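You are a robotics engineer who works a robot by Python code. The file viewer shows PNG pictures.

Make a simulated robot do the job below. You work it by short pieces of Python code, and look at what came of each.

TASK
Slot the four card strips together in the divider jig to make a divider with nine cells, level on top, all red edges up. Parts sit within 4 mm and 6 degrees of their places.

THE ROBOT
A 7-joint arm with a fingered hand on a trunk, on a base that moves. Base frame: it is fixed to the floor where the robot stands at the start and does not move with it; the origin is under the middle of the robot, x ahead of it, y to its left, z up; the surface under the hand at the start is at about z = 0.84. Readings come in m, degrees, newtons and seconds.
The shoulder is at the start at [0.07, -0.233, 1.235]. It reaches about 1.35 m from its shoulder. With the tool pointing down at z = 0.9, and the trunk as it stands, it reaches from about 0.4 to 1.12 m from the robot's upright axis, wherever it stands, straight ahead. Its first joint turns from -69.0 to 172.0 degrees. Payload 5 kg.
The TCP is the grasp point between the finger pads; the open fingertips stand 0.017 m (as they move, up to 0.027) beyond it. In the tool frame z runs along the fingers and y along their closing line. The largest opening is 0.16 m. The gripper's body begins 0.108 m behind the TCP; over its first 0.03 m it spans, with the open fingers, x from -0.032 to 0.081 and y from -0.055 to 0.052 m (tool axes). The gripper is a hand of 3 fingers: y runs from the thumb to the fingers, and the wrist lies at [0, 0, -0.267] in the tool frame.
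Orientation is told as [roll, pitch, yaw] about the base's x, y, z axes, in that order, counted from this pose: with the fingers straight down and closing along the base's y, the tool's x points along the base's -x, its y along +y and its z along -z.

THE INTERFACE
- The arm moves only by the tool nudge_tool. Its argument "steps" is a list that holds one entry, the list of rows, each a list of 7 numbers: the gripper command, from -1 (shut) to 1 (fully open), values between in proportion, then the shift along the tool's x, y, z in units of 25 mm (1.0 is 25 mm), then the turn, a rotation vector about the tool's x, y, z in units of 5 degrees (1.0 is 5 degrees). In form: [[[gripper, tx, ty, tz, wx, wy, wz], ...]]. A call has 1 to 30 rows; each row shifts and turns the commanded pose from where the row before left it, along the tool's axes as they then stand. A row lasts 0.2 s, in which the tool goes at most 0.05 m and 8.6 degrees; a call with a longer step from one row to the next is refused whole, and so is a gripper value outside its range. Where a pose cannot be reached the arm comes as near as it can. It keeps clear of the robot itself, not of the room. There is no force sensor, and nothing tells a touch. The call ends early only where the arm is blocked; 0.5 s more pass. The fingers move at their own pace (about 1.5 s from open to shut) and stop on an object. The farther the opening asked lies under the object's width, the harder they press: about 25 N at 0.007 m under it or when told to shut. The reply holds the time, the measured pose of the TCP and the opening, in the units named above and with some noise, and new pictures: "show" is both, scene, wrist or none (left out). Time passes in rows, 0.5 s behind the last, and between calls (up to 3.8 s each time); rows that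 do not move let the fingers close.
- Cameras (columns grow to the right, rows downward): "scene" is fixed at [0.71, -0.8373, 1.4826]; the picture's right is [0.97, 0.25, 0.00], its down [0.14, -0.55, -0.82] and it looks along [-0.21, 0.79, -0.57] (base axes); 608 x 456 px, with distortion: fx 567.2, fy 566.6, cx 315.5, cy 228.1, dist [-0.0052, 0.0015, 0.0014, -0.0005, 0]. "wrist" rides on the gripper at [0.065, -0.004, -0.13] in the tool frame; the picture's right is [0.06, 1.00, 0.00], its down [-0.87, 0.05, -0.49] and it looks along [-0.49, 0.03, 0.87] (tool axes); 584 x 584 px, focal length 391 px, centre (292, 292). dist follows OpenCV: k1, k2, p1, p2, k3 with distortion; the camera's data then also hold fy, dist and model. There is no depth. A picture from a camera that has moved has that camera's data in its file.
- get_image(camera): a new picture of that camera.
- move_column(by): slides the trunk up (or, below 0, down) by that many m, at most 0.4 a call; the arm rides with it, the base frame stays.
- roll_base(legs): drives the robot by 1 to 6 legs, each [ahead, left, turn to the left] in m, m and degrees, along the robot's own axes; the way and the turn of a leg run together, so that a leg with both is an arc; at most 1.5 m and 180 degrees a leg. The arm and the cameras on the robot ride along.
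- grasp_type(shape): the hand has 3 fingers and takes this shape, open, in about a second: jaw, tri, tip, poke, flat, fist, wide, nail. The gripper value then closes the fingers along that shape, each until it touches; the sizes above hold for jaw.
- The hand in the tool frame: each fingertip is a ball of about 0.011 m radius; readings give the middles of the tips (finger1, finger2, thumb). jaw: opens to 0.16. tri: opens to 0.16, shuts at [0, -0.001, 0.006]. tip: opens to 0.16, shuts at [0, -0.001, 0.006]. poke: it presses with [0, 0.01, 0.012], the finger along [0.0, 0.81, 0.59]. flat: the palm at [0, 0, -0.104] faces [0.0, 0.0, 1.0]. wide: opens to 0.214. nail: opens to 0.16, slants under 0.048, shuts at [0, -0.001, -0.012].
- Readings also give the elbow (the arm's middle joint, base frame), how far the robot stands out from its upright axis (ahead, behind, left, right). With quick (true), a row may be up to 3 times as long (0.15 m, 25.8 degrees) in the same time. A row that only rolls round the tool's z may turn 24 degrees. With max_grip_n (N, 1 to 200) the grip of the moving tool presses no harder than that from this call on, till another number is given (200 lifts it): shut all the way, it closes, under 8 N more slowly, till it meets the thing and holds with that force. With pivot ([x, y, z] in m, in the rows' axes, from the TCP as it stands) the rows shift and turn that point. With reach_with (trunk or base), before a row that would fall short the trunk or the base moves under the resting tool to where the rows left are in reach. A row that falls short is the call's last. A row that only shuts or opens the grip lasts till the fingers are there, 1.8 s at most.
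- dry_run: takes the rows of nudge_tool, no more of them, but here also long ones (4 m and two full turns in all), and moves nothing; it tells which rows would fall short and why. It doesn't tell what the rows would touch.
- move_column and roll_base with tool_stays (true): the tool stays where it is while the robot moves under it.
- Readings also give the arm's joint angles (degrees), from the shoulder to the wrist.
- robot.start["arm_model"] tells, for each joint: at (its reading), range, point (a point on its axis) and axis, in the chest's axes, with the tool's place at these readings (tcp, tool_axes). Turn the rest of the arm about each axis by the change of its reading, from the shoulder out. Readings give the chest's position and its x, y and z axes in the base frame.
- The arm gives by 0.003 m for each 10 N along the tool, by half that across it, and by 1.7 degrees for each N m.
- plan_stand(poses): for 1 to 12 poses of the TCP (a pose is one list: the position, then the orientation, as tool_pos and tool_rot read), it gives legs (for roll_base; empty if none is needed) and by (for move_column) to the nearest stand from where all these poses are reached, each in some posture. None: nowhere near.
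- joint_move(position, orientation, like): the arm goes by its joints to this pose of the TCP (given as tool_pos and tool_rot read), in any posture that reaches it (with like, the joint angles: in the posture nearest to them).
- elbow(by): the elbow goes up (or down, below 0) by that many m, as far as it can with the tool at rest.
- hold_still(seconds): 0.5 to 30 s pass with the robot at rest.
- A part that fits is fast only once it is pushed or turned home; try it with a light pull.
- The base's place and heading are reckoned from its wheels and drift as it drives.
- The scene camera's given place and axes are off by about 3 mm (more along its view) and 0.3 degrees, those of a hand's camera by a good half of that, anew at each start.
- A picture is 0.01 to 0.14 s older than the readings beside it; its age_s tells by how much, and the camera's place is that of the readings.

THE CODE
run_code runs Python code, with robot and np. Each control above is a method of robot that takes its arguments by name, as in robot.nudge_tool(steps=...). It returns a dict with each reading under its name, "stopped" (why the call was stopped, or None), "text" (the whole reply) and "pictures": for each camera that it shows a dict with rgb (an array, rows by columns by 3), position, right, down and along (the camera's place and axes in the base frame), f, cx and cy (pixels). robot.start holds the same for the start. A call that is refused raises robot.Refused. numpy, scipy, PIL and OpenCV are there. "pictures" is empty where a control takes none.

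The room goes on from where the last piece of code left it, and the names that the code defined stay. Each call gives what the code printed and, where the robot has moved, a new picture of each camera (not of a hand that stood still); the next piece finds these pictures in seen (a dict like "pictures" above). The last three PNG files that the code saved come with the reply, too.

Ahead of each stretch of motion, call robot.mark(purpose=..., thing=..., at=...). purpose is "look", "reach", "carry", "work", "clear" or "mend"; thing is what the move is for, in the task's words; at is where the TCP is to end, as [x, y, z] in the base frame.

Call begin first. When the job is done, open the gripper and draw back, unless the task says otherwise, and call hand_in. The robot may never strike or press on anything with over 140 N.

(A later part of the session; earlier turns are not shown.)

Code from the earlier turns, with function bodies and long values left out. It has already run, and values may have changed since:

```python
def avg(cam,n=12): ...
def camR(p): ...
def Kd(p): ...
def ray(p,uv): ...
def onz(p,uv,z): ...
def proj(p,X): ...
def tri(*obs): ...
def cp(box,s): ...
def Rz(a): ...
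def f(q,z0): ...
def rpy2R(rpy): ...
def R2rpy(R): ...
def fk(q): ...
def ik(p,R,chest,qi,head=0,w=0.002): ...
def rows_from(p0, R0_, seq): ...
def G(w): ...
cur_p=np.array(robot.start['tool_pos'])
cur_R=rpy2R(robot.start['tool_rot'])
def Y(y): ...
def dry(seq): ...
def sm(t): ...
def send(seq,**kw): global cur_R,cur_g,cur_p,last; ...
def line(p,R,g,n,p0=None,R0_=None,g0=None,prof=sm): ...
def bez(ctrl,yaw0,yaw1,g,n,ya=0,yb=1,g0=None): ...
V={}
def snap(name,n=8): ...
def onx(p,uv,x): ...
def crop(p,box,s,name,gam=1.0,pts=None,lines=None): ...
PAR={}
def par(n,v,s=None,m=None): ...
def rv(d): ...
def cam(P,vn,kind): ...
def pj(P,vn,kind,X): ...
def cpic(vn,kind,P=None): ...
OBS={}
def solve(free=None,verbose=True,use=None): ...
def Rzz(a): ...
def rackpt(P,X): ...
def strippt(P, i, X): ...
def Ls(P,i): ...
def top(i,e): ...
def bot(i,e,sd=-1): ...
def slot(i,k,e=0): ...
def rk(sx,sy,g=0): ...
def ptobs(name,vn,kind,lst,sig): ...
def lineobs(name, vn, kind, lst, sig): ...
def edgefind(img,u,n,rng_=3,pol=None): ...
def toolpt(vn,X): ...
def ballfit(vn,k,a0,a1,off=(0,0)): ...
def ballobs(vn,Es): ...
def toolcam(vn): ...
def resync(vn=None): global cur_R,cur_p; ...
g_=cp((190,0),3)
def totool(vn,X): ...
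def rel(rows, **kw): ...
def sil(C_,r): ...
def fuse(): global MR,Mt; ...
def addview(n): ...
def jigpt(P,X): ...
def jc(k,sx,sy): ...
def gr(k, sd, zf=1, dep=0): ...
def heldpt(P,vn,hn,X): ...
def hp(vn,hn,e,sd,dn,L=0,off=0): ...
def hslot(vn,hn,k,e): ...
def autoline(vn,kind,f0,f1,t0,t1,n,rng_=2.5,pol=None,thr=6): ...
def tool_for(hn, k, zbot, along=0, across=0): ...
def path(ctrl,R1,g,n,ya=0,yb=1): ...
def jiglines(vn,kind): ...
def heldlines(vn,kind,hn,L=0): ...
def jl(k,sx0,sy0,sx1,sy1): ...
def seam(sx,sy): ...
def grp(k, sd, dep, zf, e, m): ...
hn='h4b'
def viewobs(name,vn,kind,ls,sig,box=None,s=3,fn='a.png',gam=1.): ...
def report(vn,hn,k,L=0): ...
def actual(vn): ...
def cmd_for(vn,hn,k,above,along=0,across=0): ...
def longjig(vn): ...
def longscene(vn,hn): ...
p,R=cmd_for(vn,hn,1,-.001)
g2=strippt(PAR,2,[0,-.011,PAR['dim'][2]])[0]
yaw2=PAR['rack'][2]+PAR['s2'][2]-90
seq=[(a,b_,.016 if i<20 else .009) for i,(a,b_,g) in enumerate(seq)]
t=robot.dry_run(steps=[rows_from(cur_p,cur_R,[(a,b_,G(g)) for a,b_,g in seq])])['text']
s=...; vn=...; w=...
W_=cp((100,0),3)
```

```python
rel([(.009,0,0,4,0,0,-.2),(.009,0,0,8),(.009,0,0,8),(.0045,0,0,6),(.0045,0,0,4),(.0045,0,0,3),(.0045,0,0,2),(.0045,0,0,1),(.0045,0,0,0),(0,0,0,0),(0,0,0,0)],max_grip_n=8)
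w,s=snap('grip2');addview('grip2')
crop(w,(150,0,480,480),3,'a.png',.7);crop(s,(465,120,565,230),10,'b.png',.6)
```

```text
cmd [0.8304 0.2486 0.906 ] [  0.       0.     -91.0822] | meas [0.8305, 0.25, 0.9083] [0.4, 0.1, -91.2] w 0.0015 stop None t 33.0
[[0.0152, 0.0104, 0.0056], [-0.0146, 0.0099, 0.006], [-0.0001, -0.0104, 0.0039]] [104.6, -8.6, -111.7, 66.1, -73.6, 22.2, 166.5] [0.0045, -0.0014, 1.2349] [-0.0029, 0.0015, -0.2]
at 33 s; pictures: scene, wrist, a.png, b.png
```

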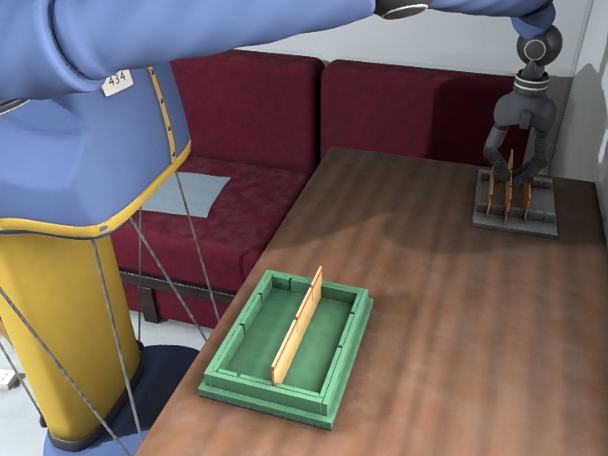

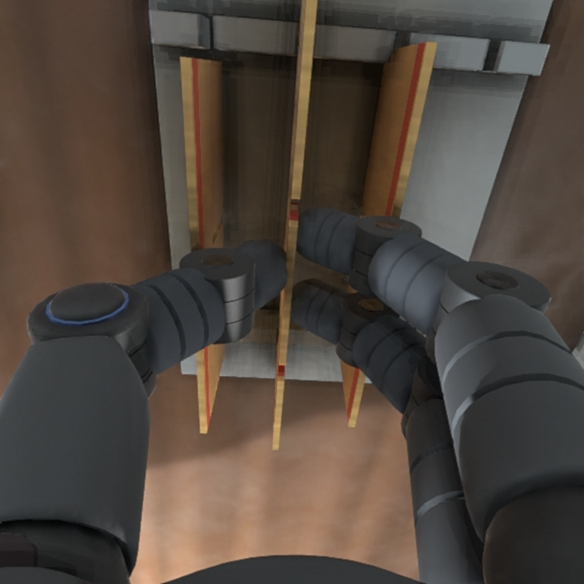

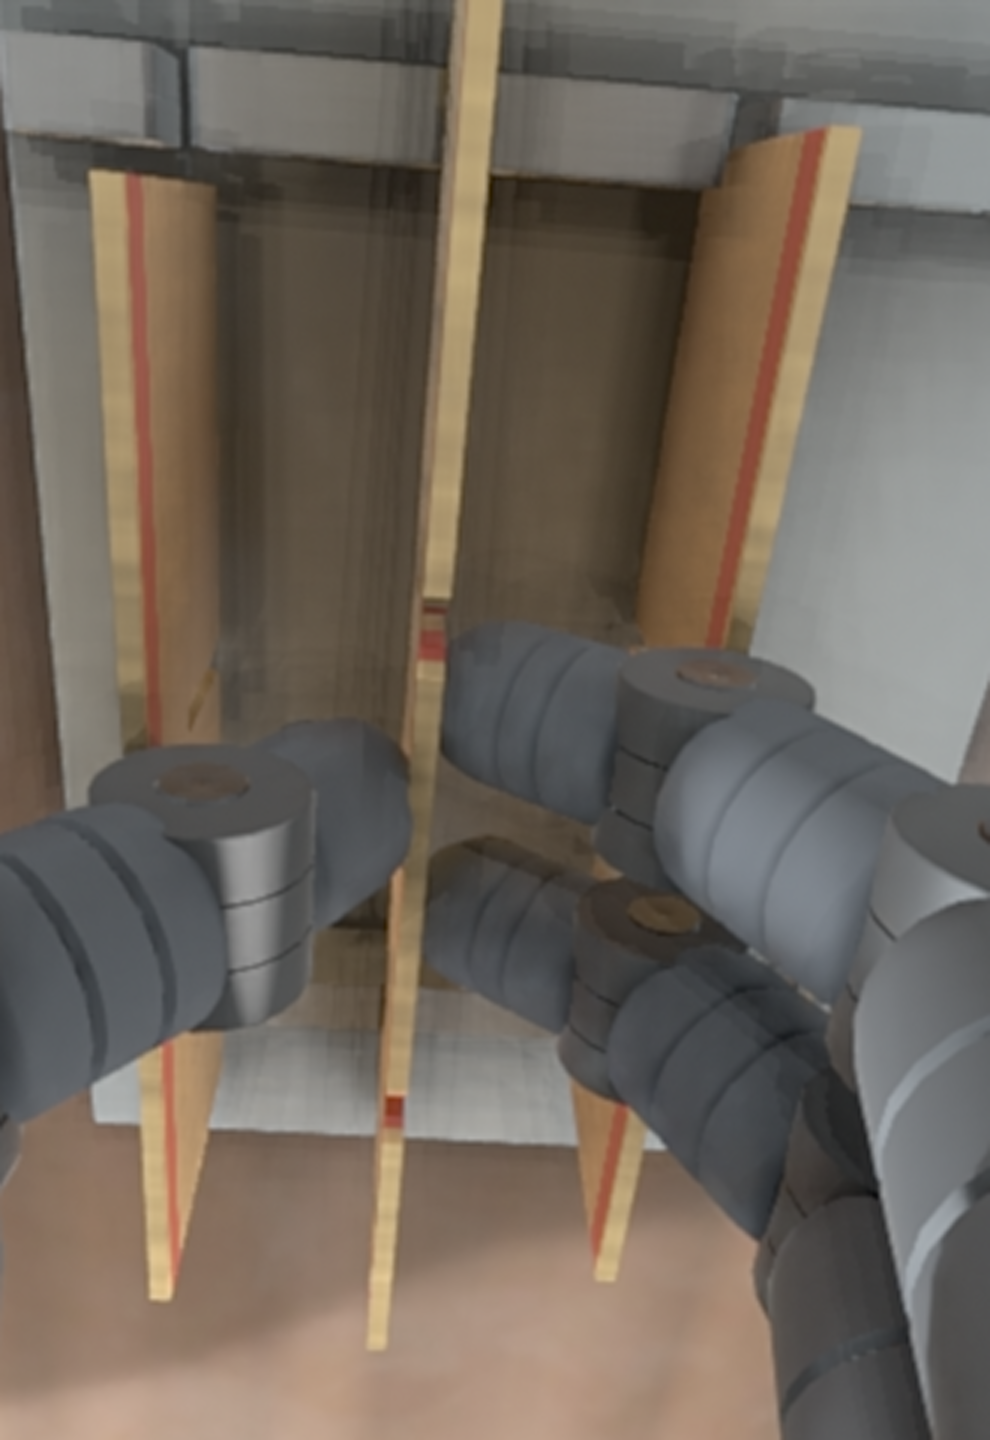

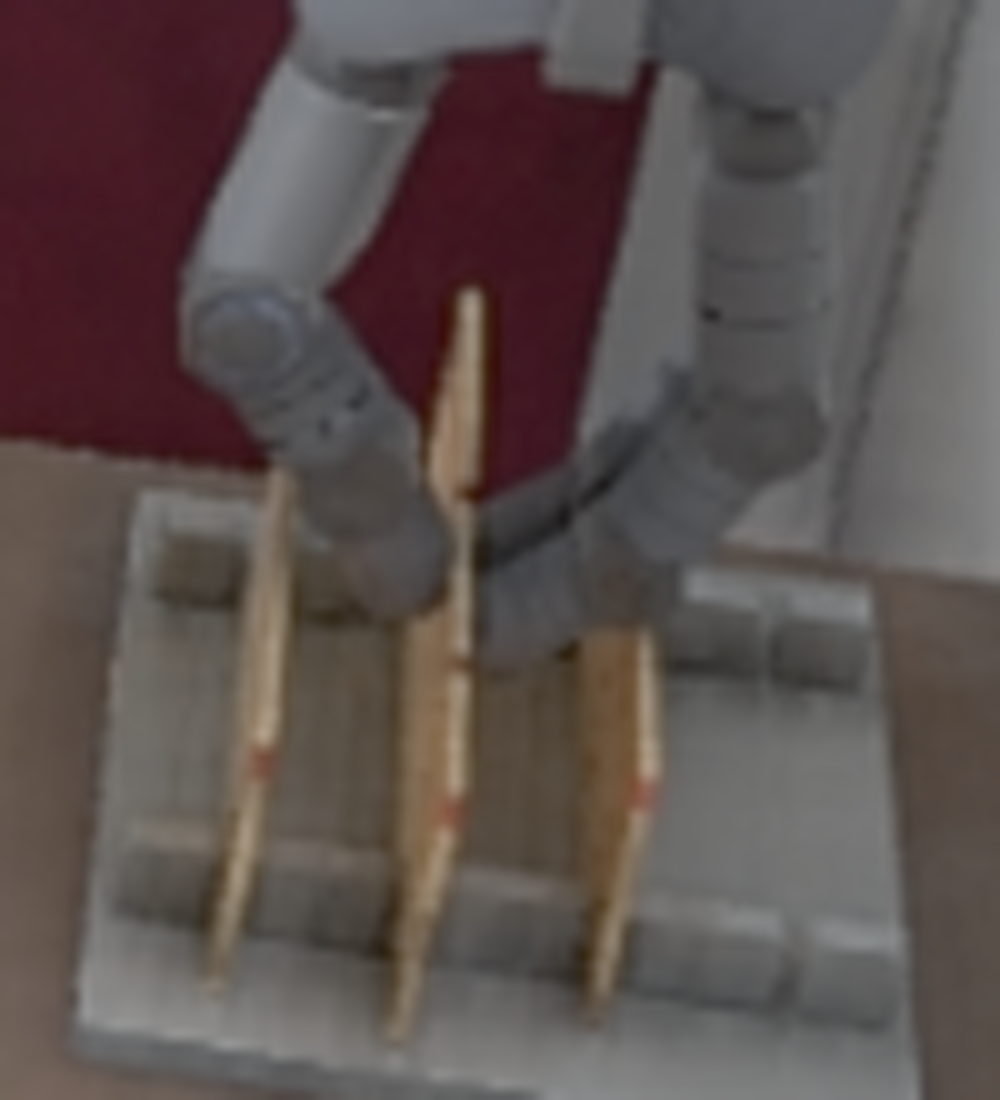

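```python
par('h2',[.0105,.0006,0,5.8,0,0],[.002,.002,.003,3,2,1]);par('h2x',[0],[1]);hn='h2'
p,R=tool_for(hn,0,PAR['zt'][0]+PAR['jh'][0]+.038)
robot.mark(purpose='carry',thing='second long card strip',at=list(p-[0,0,.038]))
send(line(cur_p+[0,0,.085],cur_R,0,7,prof=lambda t:.5*sm(t)+.5*t*t))
print(last['fingertips'])
ok=abs(last['fingertips'][0][1]-last['fingertips'][2][1])<.0215
wl=robot.get_image(camera='wrist')['pictures']['wrist'];crop(wl,(150,0,480,480),2,'c.png',.7)
seq=path([cur_p+[-.03,-.05,.06],[p[0],p[1]+.03,1.09],p+[0,0,.06],p],R,0,30,0.0,.88)
t=robot.dry_run(steps=[rows_from(cur_p,cur_R,[(a,b_,G(g)) for a,b_,g in seq])])['text'];print(t)
for a,b_,g in seq[-9:]:print(a,R2rpy(b_))
px=wl['rgb'][425:440,276:283].reshape(-1,3).mean(0);print(px)
```

```text
cmd [0.8304 0.2486 0.991 ] [  0.       0.     -91.0822] | meas [0.8309, 0.2496, 0.9902] [-0.3, 0.0, -91.2] w 0.0016 stop None t 34.9
[[0.0152, 0.0104, 0.0056], [-0.0146, 0.0099, 0.006], [-0.0001, -0.0104, 0.0039]] [111.3, -9.1, -112.5, 65.9, -74.8, 29.5, 166.0] [0.0058, -0.001, 1.2344] [-0.0029, 0.0015, -0.2]
[[0.0152, 0.0104, 0.0056], [-0.0146, 0.0099, 0.006], [-0.0001, -0.0104, 0.0039]]
every row is in reach
fingertips at the last pose, as now bent (base frame): [[0.465, -0.264, 0.952], [0.466, -0.234, 0.951], [0.487, -0.25, 0.951]]
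[ 0.512  -0.1907  1.0289] [ 5.1224  0.     66.886 ]
[ 0.4993 -0.2098  1.0204] [ 5.3094  0.     72.654 ]
[ 0.489  -0.2258  1.0098] [ 5.4776  0.     77.8407]
[ 0.4817 -0.2378  0.9972] [ 5.6261  0.     82.4205]
[ 0.4778 -0.2451  0.9839] [ 5.7544  0.     86.3765]
[ 0.4763 -0.2483  0.972 ] [ 5.8     0.     87.7822]
[ 0.476  -0.2492  0.9631] [ 5.8     0.     87.7822]
[ 0.476  -0.2494  0.9577] [ 5.8     0.     87.7822]
[ 0.476  -0.2494  0.9558] [ 5.8     0.     87.7822]
[165.2381 134.0381  89.9524]
at 35 s; pictures: scene, wrist, c.png
```

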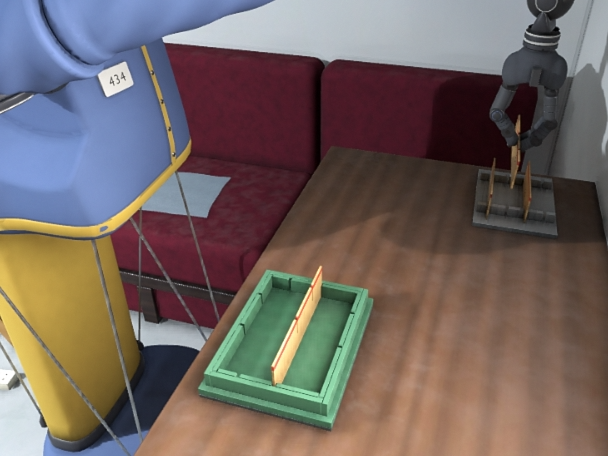

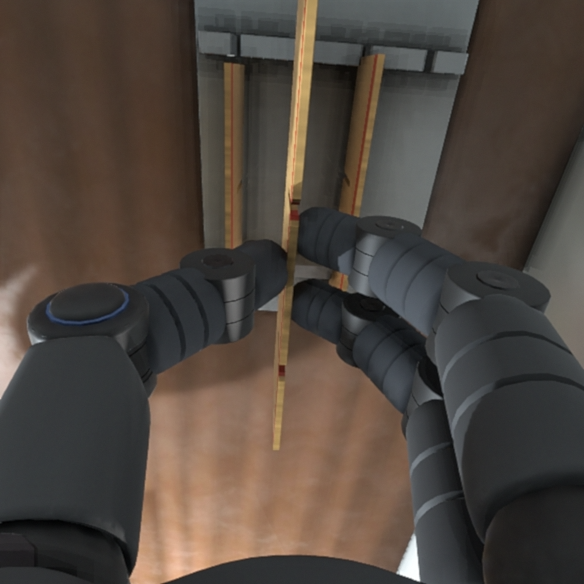

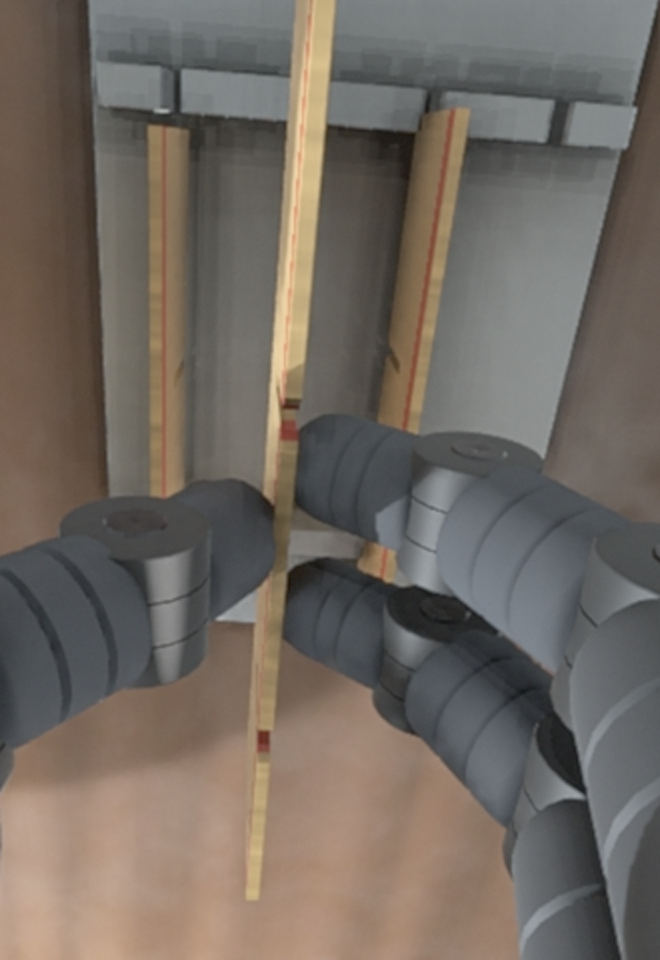

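```python
w,s=snap('lift2');addview('lift2');vn='lift2';W_=cp((150,0),2)
ptobs('lift2w',vn,'w',[(hp(vn,hn,-1,0,0),W_(252,899)),(hslot(vn,hn,0,1),W_(291,399)),(hslot(vn,hn,0,-1),W_(288,440)),(hslot(vn,hn,1,1),W_(264,730)),(hslot(vn,hn,1,-1),W_(262,752))],.6)
lineobs('lift2l',vn,'w',[(hp(vn,hn,1,1,0),hp(vn,hn,-1,1,0),[W_(336,5),W_(304,380)]),(hp(vn,hn,1,-1,0),hp(vn,hn,-1,-1,0),[W_(312,5),W_(283,380)]),(hp(vn,hn,1,-1,1),hp(vn,hn,-1,-1,1),[W_(296,5),W_(272,380),W_(253,680)])],.5)
solve(free=[hn],verbose=[hn],use=['lift2w','lift2l'])
def longheld(vn,hn): return [autoline(vn,'w',hp(vn,hn,1,1,0),hp(vn,hn,-1,1,0),.22,.4,6,2.5),autoline(vn,'w',hp(vn,hn,1,1,0),hp(vn,hn,-1,1,0),.84,.97,3,2.5),autoline(vn,'w',hp(vn,hn,1,-1,1),hp(vn,hn,-1,-1,1),.18,.5,7,2),autoline(vn,'w',hp(vn,hn,1,-1,1),hp(vn,hn,-1,-1,1),.85,.98,3,2)]
p,R=tool_for(hn,0,PAR['zt'][0]+PAR['jh'][0]+.034)
seq=path([cur_p+[-.03,-.05,.06],[p[0],p[1]+.03,1.09],p+[0,0,.06],p],R,0,30,0.0,.86)
send(seq)
w,s=snap('hov2');addview('hov2');vn='hov2'
crop(w,(0,0,480,470),3,'a.png',1.2,lines=jiglines(vn,'w')+heldlines(vn,'w',hn))
crop(s,(210,235,335,405),7,'b.png',1.2)
crop(w,(230,320,330,470),7,'c.png',1.0)
```

```text
h2 [ 0.0114 -0.0002 -0.0004  1.3828  0.4432  0.4662] +- [0.0005 0.0001 0.0013 0.1564 0.5628 0.0691]
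{'lift2w': 0.78, 'lift2l': 0.75}
Traceback (most recent call last):
  File "code32", line 9, in <module>
    send(seq)
    ~~~~^^^^^
  File "code6", line 8, in send
    last=robot.nudge_tool(steps=[rows],**kw)
Refused: row 11 steps farther than a row can; nothing moved
at 35 s; pictures: scene, wrist
```

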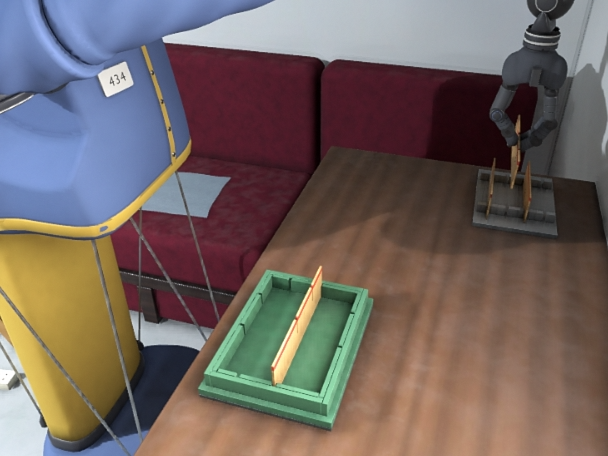

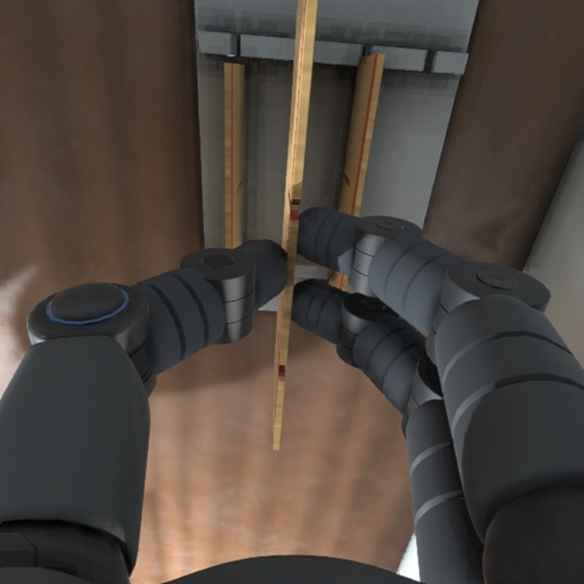

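```python
def path(ctrl,R1,g,n,ya=0,yb=1,mix=.35):
    seq=bez([cur_p]+list(ctrl),0,0,g,n);y0=R2rpy(cur_R);y1=R2rpy(R1) if np.ndim(R1)==2 else np.array(R1,float);out=[]
    for i,(p,_,gg) in enumerate(seq):
        v=np.clip(((i+1)/n-ya)/(yb-ya),0,1);v=(1-mix)*v+mix*sm(v);out.append((p,rpy2R(y0+(y1-y0)*v),gg))
    r=np.array(rows_from(cur_p,cur_R,out));print('max step',np.linalg.norm(r[:,1:4],axis=1).max()*25,np.linalg.norm(r[:,4:],axis=1).max()*5)
    return out
seq=path([cur_p+[-.03,-.05,.06],[p[0],p[1]+.03,1.09],p+[0,0,.06],p],R,0,30,0.0,.86)
send(seq)
w,s=snap('hov2');addview('hov2');vn='hov2'
crop(w,(0,0,480,470),3,'a.png',1.2,lines=jiglines(vn,'w')+heldlines(vn,'w',hn))
crop(s,(210,235,335,405),7,'b.png',1.2)
crop(w,(230,320,330,470),7,'c.png',1.0)
```

```text
max step 34.666190484649206 8.332793832380503
cmd [ 0.4751 -0.2485  0.9516] [ 1.381  -0.4488 88.243 ] | meas [0.4759, -0.2483, 0.9519] [1.3, -0.6, 88.4] w 0.001 stop None t 41.8
[[0.0148, 0.011, 0.0062], [-0.0151, 0.0093, 0.006], [-0.0001, -0.0104, 0.0039]] [129.2, 49.2, -125.4, 144.0, -67.6, 12.4, 0.9] [0.0037, -0.0055, 1.2336] [-0.0029, 0.0015, -0.2]
at 42 s; pictures: scene, wrist, a.png, b.png, c.png
```

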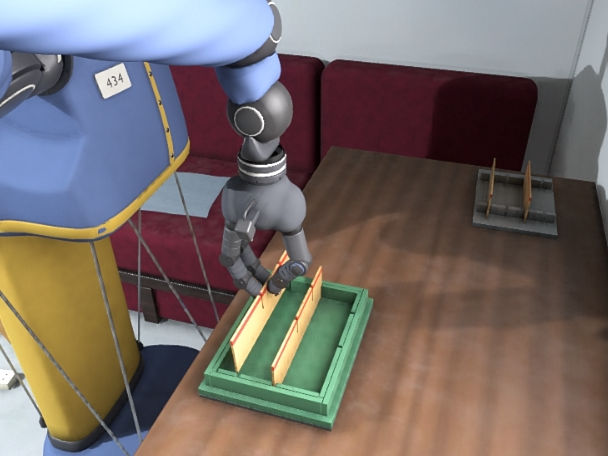

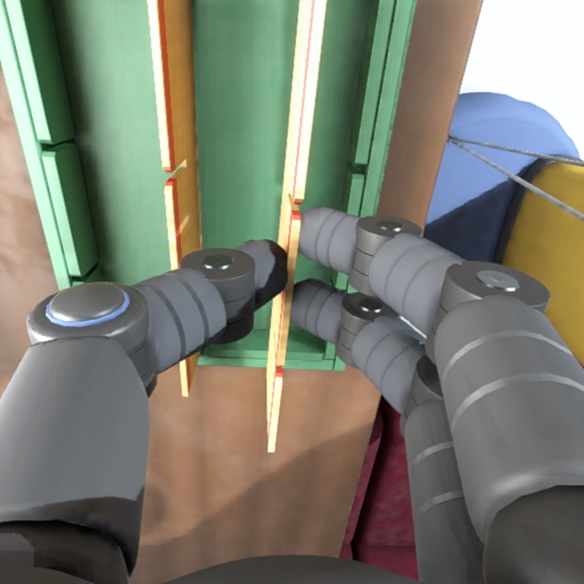

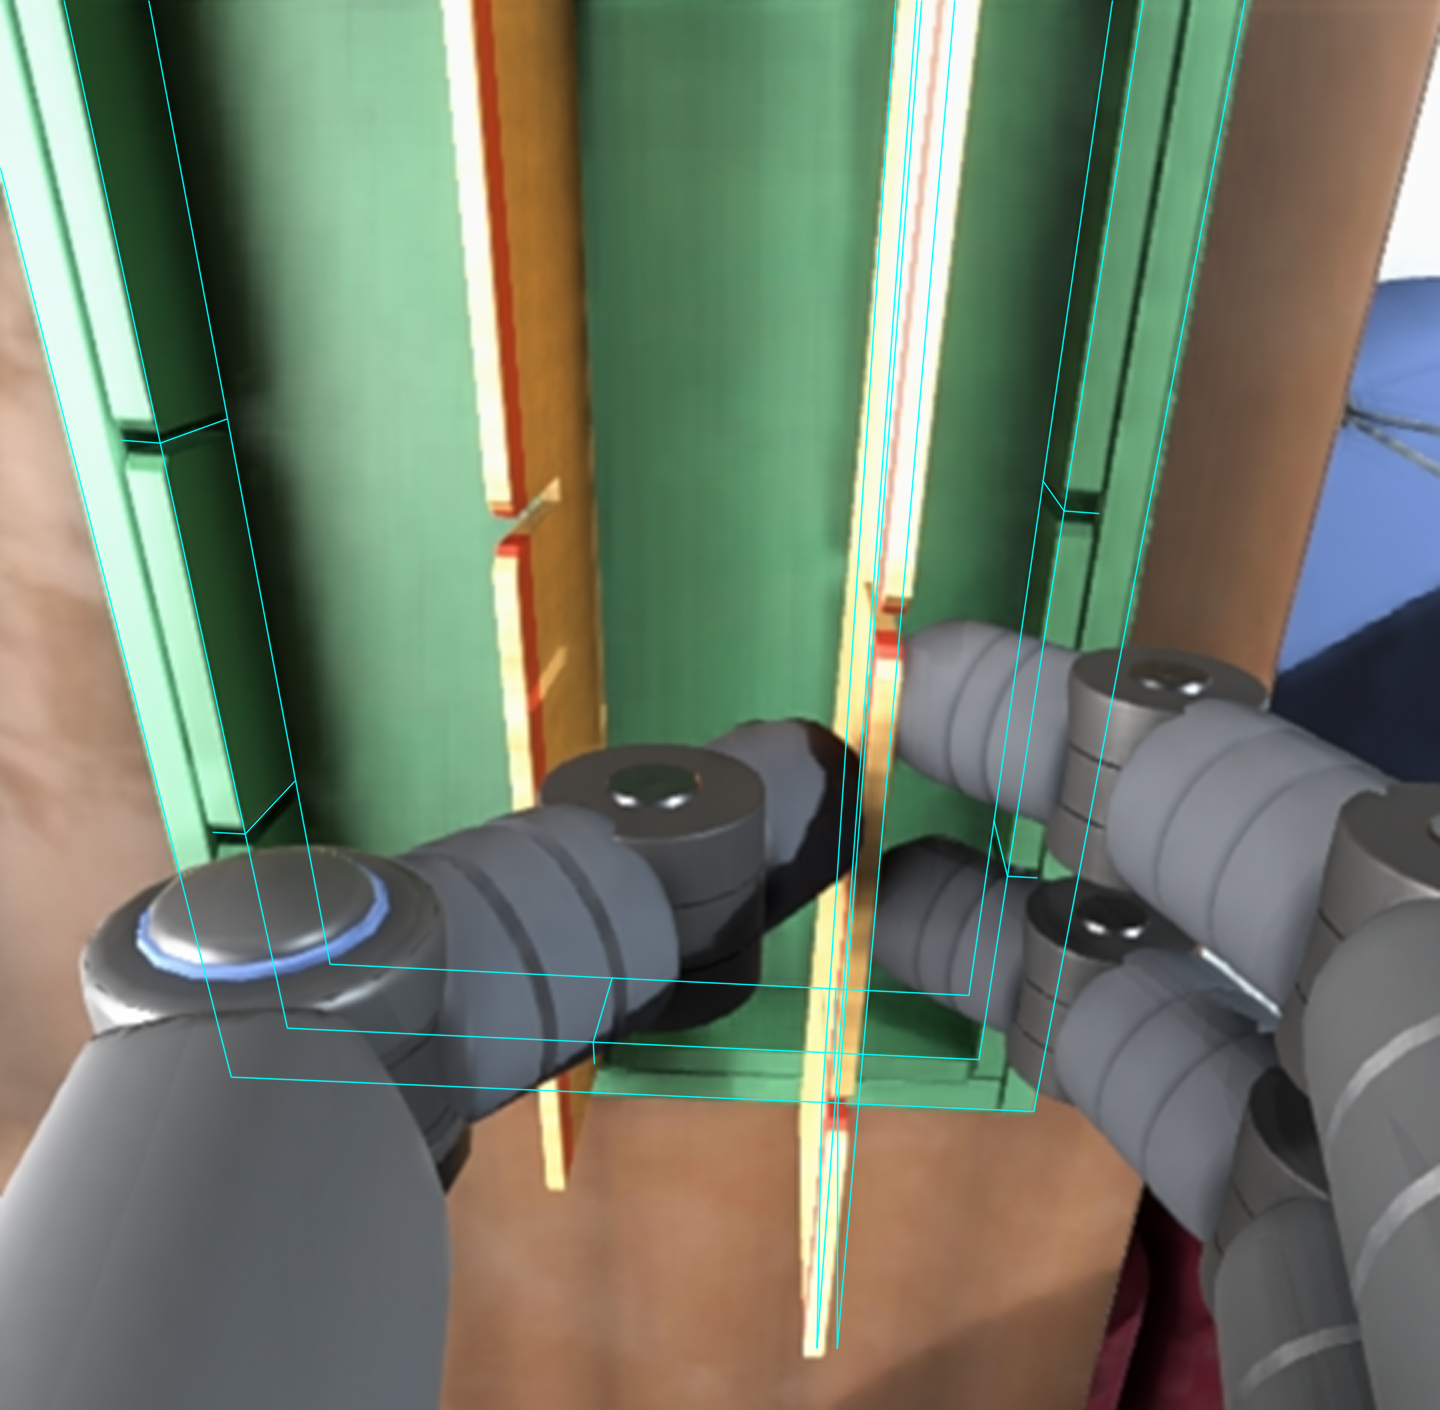

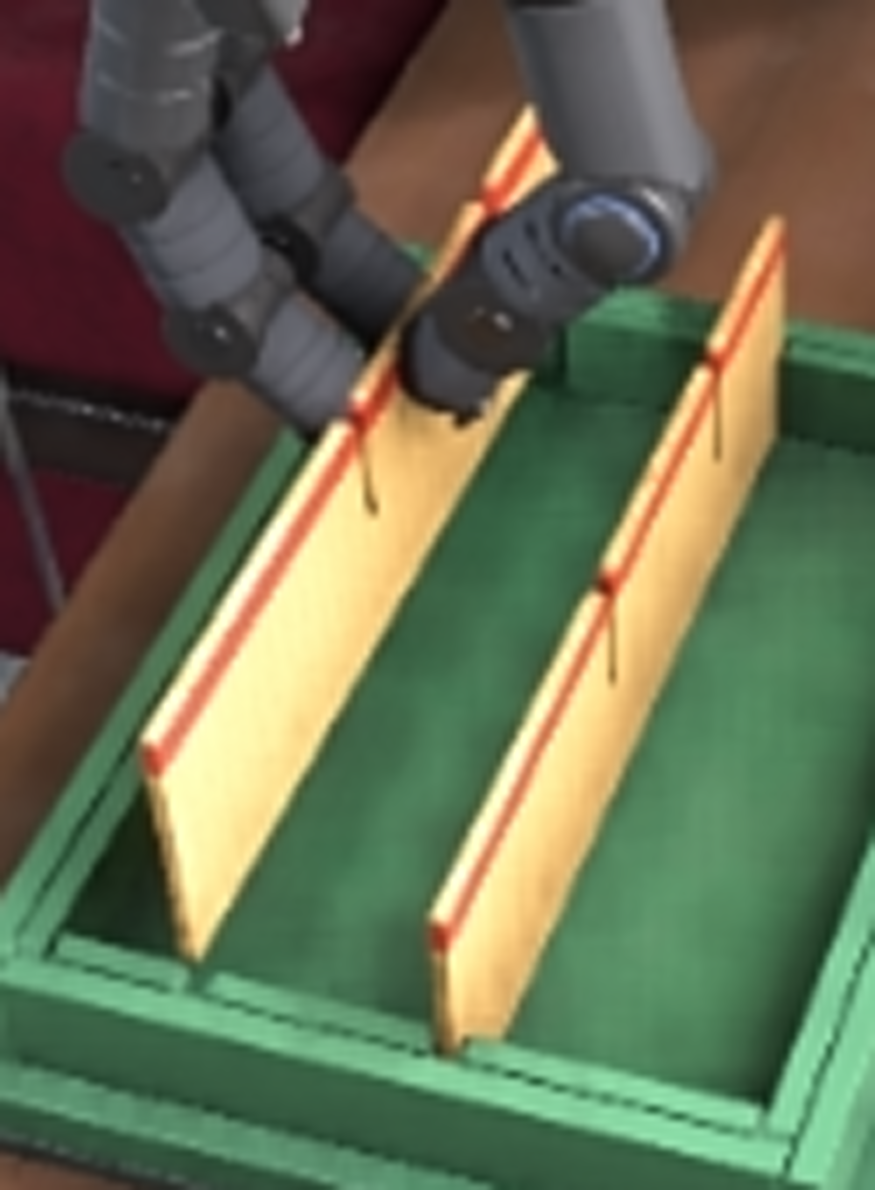

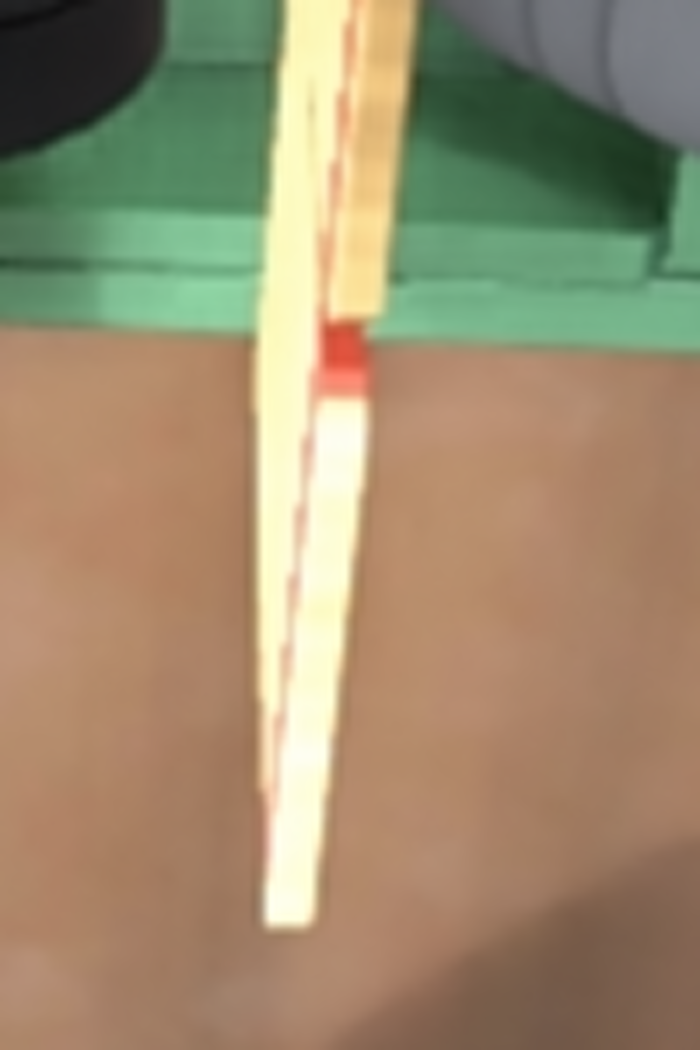

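```python
W_=cp((0,0),3);S_=cp((210,235),7);F_=cp((230,320),7)
par('h2b',PAR['h2'].copy(),[.001,.001,.002,4,2,2]);par('h2bx',[0],[1]);hn='h2b'
def placed(k,X):
    # X: along (jig +y for long, +x for short), across, up from the bottom
    def f(P):
        a,l,z,lean,yaw,pit=P['p%d'%k];Xx=X(P) if callable(X) else X
        q=rv([0,0,yaw])@rv([lean,pit,0])@np.array(Xx,float)+[l,a+P['jg'][k],z+P['jh'][0]]
        return jigpt(P,[q[1],q[0],q[2]] if k<2 else q)
    return f
def pc_(k,e,sd,up): return placed(k,lambda P:[e*P['dim'][0 if k<2 else 1]/2,sd*P['dim'][3]/2,up*P['dim'][2]])
def pslot(k,j,e): return placed(k,lambda P:[P['slots'][j]+e*P['mouth'][0],0,P['dim'][2]])
par('p1',[0]*6,[.0004,.001,.0002,1.5,.2,.05])
ptobs('hov2wp',vn,'w',[(hp(vn,hn,-1,0,0),F_(289,928)),(hslot(vn,hn,0,1),W_(896,597)),(hslot(vn,hn,0,-1),W_(887,659)),(hslot(vn,hn,1,1),F_(358,317)),(hslot(vn,hn,1,-1),F_(343,398)),
 (pc_(1,1,0,1),W_(555,1190)),(pslot(1,0,-1),W_(499,501)),(pslot(1,0,1),W_(507,557)),(grp(2,1,0,1,-1,1),W_(153,420)),(grp(2,1,0,1,1,1),W_(164,468)),(grp(2,-1,0,1,-1,1),W_(1067,491)),(grp(2,-1,0,1,1,1),W_(1060,535))],.6)
ptobs('hov2sp',vn,'s',[(hp(vn,hn,1,0,0),S_(150,746)),(hp(vn,hn,1,0,1),S_(195,964)),(hslot(vn,hn,0,0),S_(357,411)),(hslot(vn,hn,1,0),S_(486,199)),(pc_(1,-1,0,1),S_(440,923)),(pc_(1,1,0,1),S_(777,215)),(pslot(1,0,0),S_(605,581)),(pslot(1,1,0),S_(711,356))],.4)
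lineobs('hov2m',vn,'w',[(hp(vn,hn,1,1,0),hp(vn,hn,-1,1,0),[W_(980,5),W_(913,580),F_(320,880)]),(hp(vn,hn,1,-1,1),hp(vn,hn,-1,-1,1),[W_(897,5),W_(846,580),F_(268,200)])],.7)
solve(free=[hn,'v_hov2','p1'],verbose=[hn,'v_hov2','p1'],use=['hov2wp','hov2sp','hov2m'])
def longjig2(vn): return [autoline(vn,'w',*jl('t',1,-1,1,1),.3,.68,8),autoline(vn,'w',*jl('t',-1,-1,-1,1),.2,.55,8),autoline(vn,'w',*jl('t',-1,1,1,1),.08,.18,3),autoline(vn,'w',*jl('t',-1,1,1,1),.33,.5,3),autoline(vn,'w',*jl('i',1,-1,1,1),.15,.38,5),autoline(vn,'w',*jl('i',-1,-1,-1,1),.15,.38,5),autoline(vn,'w',*jl('i',-1,1,1,1),.33,.48,3,2)]
viewobs('hov2a',vn,'w',longjig2(vn)+longheld(vn,hn)+[autoline(vn,'w',pc_(1,-1,1,1),pc_(1,1,1,1),.25,.4,5)],.5,(0,0,480,470),2,'a.png')
viewobs('hov2as',vn,'s',[autoline(vn,'s',hp(vn,hn,1,1,0),hp(vn,hn,-1,1,0),.03,.36,6,1.5),autoline(vn,'s',hp(vn,hn,1,-1,1),hp(vn,hn,-1,-1,1),.05,.65,8,1.5),autoline(vn,'s',pc_(1,-1,-1,1),pc_(1,1,-1,1),.05,.95,8,1.5)],.4,(210,235,335,405),6,'b.png')
for k in('in4a','in4as','seat4a'):OBS.pop(k)
solve(verbose=['wc','zt','dim','jig','jh','jg',hn,'v_hov2','p1']);report(vn,hn,0)
```

```text
v_hov2 [-0.     -0.0001 -0.0005 -0.0316  0.0247  0.0267] +- [0.0002 0.0002 0.0003 0.0746 0.073  0.0618]
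h2b [ 0.0111  0.0004  0.001   3.7178 -1.0399  1.9586] +- [0.0003 0.0001 0.0005 0.2002 0.2229 0.0769]
p1 [ 0.      0.0007  0.0001 -0.5956 -0.0731 -0.0168] +- [0.0004 0.0002 0.0002 0.4055 0.1159 0.0485]
{'hov2wp': 0.91, 'hov2sp': 0.76, 'hov2m': 0.36}
wc [-0.0006 -0.0019  0.     -0.0922  0.3455 -0.188 ] +- [0.0003 0.0003 0.0007 0.0719 0.0644 0.0697]
zt [0.8416] +- [0.0009]
dim [0.2177 0.157  0.0597 0.0034] +- [0.0005 0.0004 0.0003 0.0001]
jig [ 0.5169 -0.2615 -2.1997] +- [0.0003 0.0005 0.0705]
jh [0.0173 0.0408] +- [0.0008 0.0007]
jg [-0.0419  0.0099 -0.014   0.057 ] +- [0.0006 0.0002 0.0002 0.0008]
v_hov2 [-0.0001 -0.     -0.0003 -0.0081 -0.0268 -0.0748] +- [0.0003 0.0003 0.0003 0.065  0.0696 0.0599]
h2b [ 0.0114  0.0004  0.0001  3.5694 -0.6752  1.977 ] +- [0.0003 0.0002 0.0006 0.1238 0.2106 0.0831]
p1 [ 0.      0.0006  0.0001 -0.4209 -0.0355 -0.0103] +- [0.0004 0.0003 0.0002 0.4224 0.0946 0.0486]
{'startw': 0.86, 'pre4w': 1.78, 'starts': 0.79, 'pre4l': 1.23, 'ballpre4': 0.37, 'at4w': 0.44, 'ballat4': 1.06, 'jigs': 0.93, 'lift4w': 0.7, 'lift4l': 0.77, 'lift4s': 0.46, 'hov4p': 1.23, 'hov4m': 0.85, 'hov4sp': 0.59, 'hov4wp': 0.81, 'hov4a': 0.58, 'hov4as': 0.39, 'jigas': 0.7, 'low4p': 1.56, 'low4sp': 1.01, 'low4a': 0.45, 'low4as': 0.3, 'pre2w': 0.75, 'pre2l': 0.5, 'at4l': 0.25, 'ballpre2': 3.41, 'lift2w': 0.75, 'lift2l': 0.77, 'hov2wp': 0.91, 'hov2sp': 1.06, 'hov2m': 0.43, 'hov2a': 1.55, 'hov2as': 0.53}
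end 1 top    across -2.5 along -108.9 above floor 90.6
end 1 bottom across -0.1 along -107.6 above floor 31.0
end -1 top    across 2.9 along 108.7 above floor 95.3
end -1 bottom across 5.3 along 109.9 above floor 35.7
at 42 s; pictures: a.png, b.png
```

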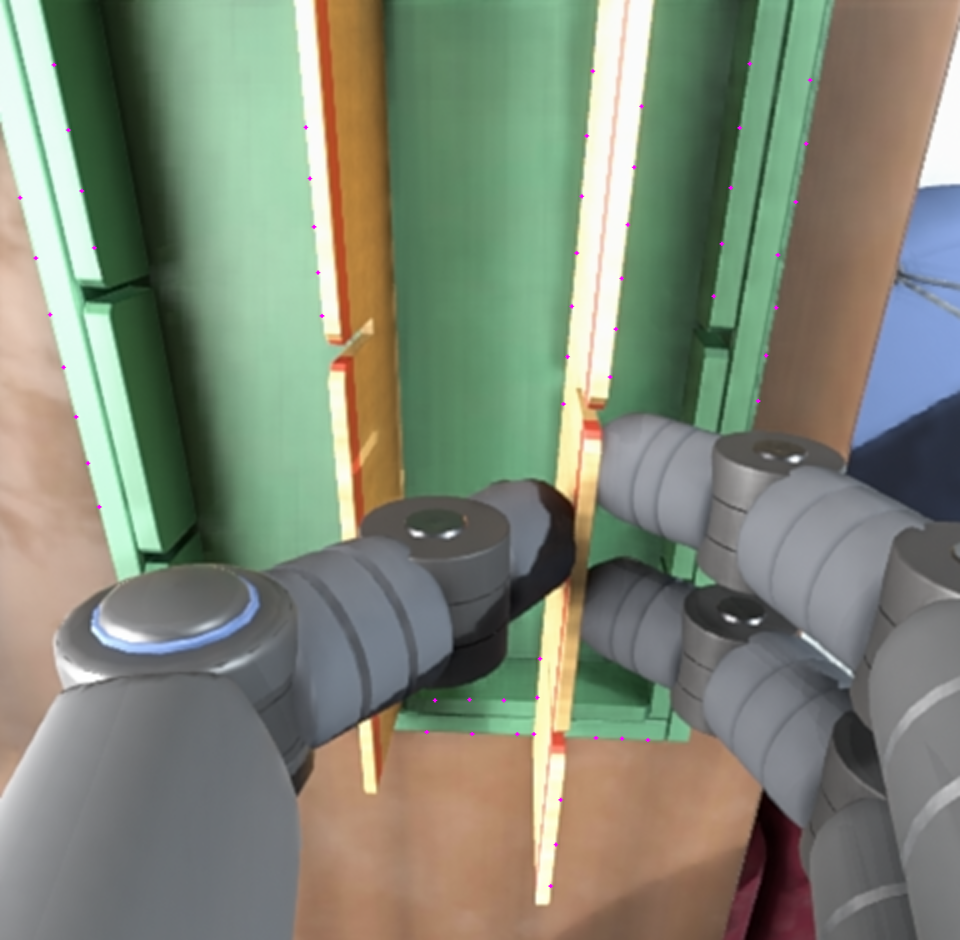

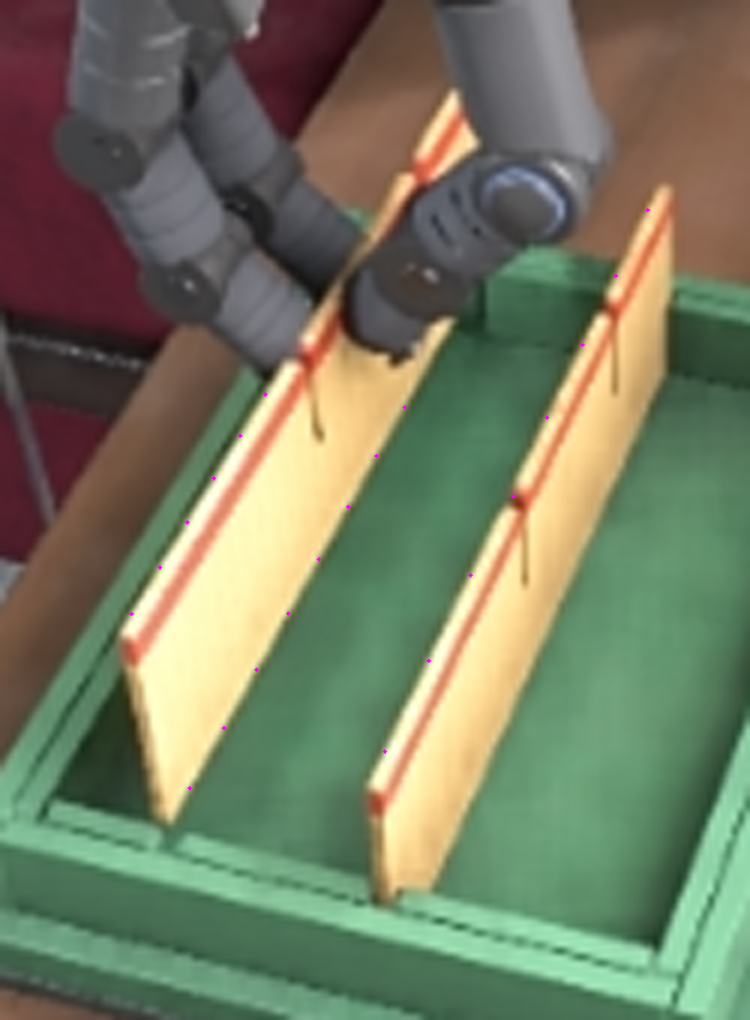

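```python
p,R=cmd_for(vn,hn,0,.027)
send(line(p,R,0,5))
w,s=snap('low2');addview('low2');vn='low2'
par('h2c',PAR[hn].copy(),[.0005,.0005,.0005,1,.5,.5]);par('h2cx',[0],[1]);hn='h2c'
def fit2(vn,hn):
    for it in range(2):
        viewobs(vn+'a',vn,'w',longjig2(vn)+longheld(vn,hn)+[autoline(vn,'w',pc_(1,-1,1,1),pc_(1,1,1,1),.25,.4,5)],.5)
        viewobs(vn+'as',vn,'s',[autoline(vn,'s',hp(vn,hn,1,1,0),hp(vn,hn,-1,1,0),.03,.36,6,1.5),autoline(vn,'s',hp(vn,hn,1,-1,1),hp(vn,hn,-1,-1,1),.1,.65,8,1.5)],.4)
        solve(free=['v_'+vn,hn],verbose=['v_'+vn,hn] if it else False,use=[vn+'a',vn+'as'])
    report(vn,hn,0)
fit2(vn,hn)
crop(w,(0,0,480,470),3,'a.png',1.2,lines=jiglines(vn,'w')+heldlines(vn,'w',hn))
crop(s,(210,235,335,405),7,'b.png',1.2,lines=heldlines(vn,'s',hn))
crop(w,(230,320,330,470),7,'c.png',1.0)
```

```text
cmd [ 0.4746 -0.2484  0.9451] [ 3.7065  0.7283 89.6884] | meas [0.4756, -0.25, 0.9453] [3.4, 0.8, 89.8] w 0.0002 stop None t 43.0
[[0.015, 0.01, 0.0057], [-0.0151, 0.0093, 0.006], [0.0009, -0.012, 0.005]] [128.1, 47.6, -125.6, 142.9, -68.1, 13.7, -0.5] [0.0039, -0.0052, 1.2336] [-0.0029, 0.0015, -0.2]
v_low2 [ 0.0005  0.0004 -0.0001  0.0673 -0.0217 -0.0248] +- [0.0001 0.0003 0.0001 0.0679 0.055  0.0612]
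h2c [ 0.0114 -0.0003 -0.0002  2.8976 -0.6143  0.9643] +- [0.0005 0.0001 0.0004 0.0893 0.374  0.056 ]
{'low2a': 0.89, 'low2as': 0.3}
end 1 top    across 2.4 along -109.1 above floor 87.4
end 1 bottom across 1.9 along -109.2 above floor 27.7
end -1 top    across -1.5 along 108.6 above floor 86.9
end -1 bottom across -2.0 along 108.4 above floor 27.2
at 43 s; pictures: scene, wrist, a.png, b.png, c.png
```

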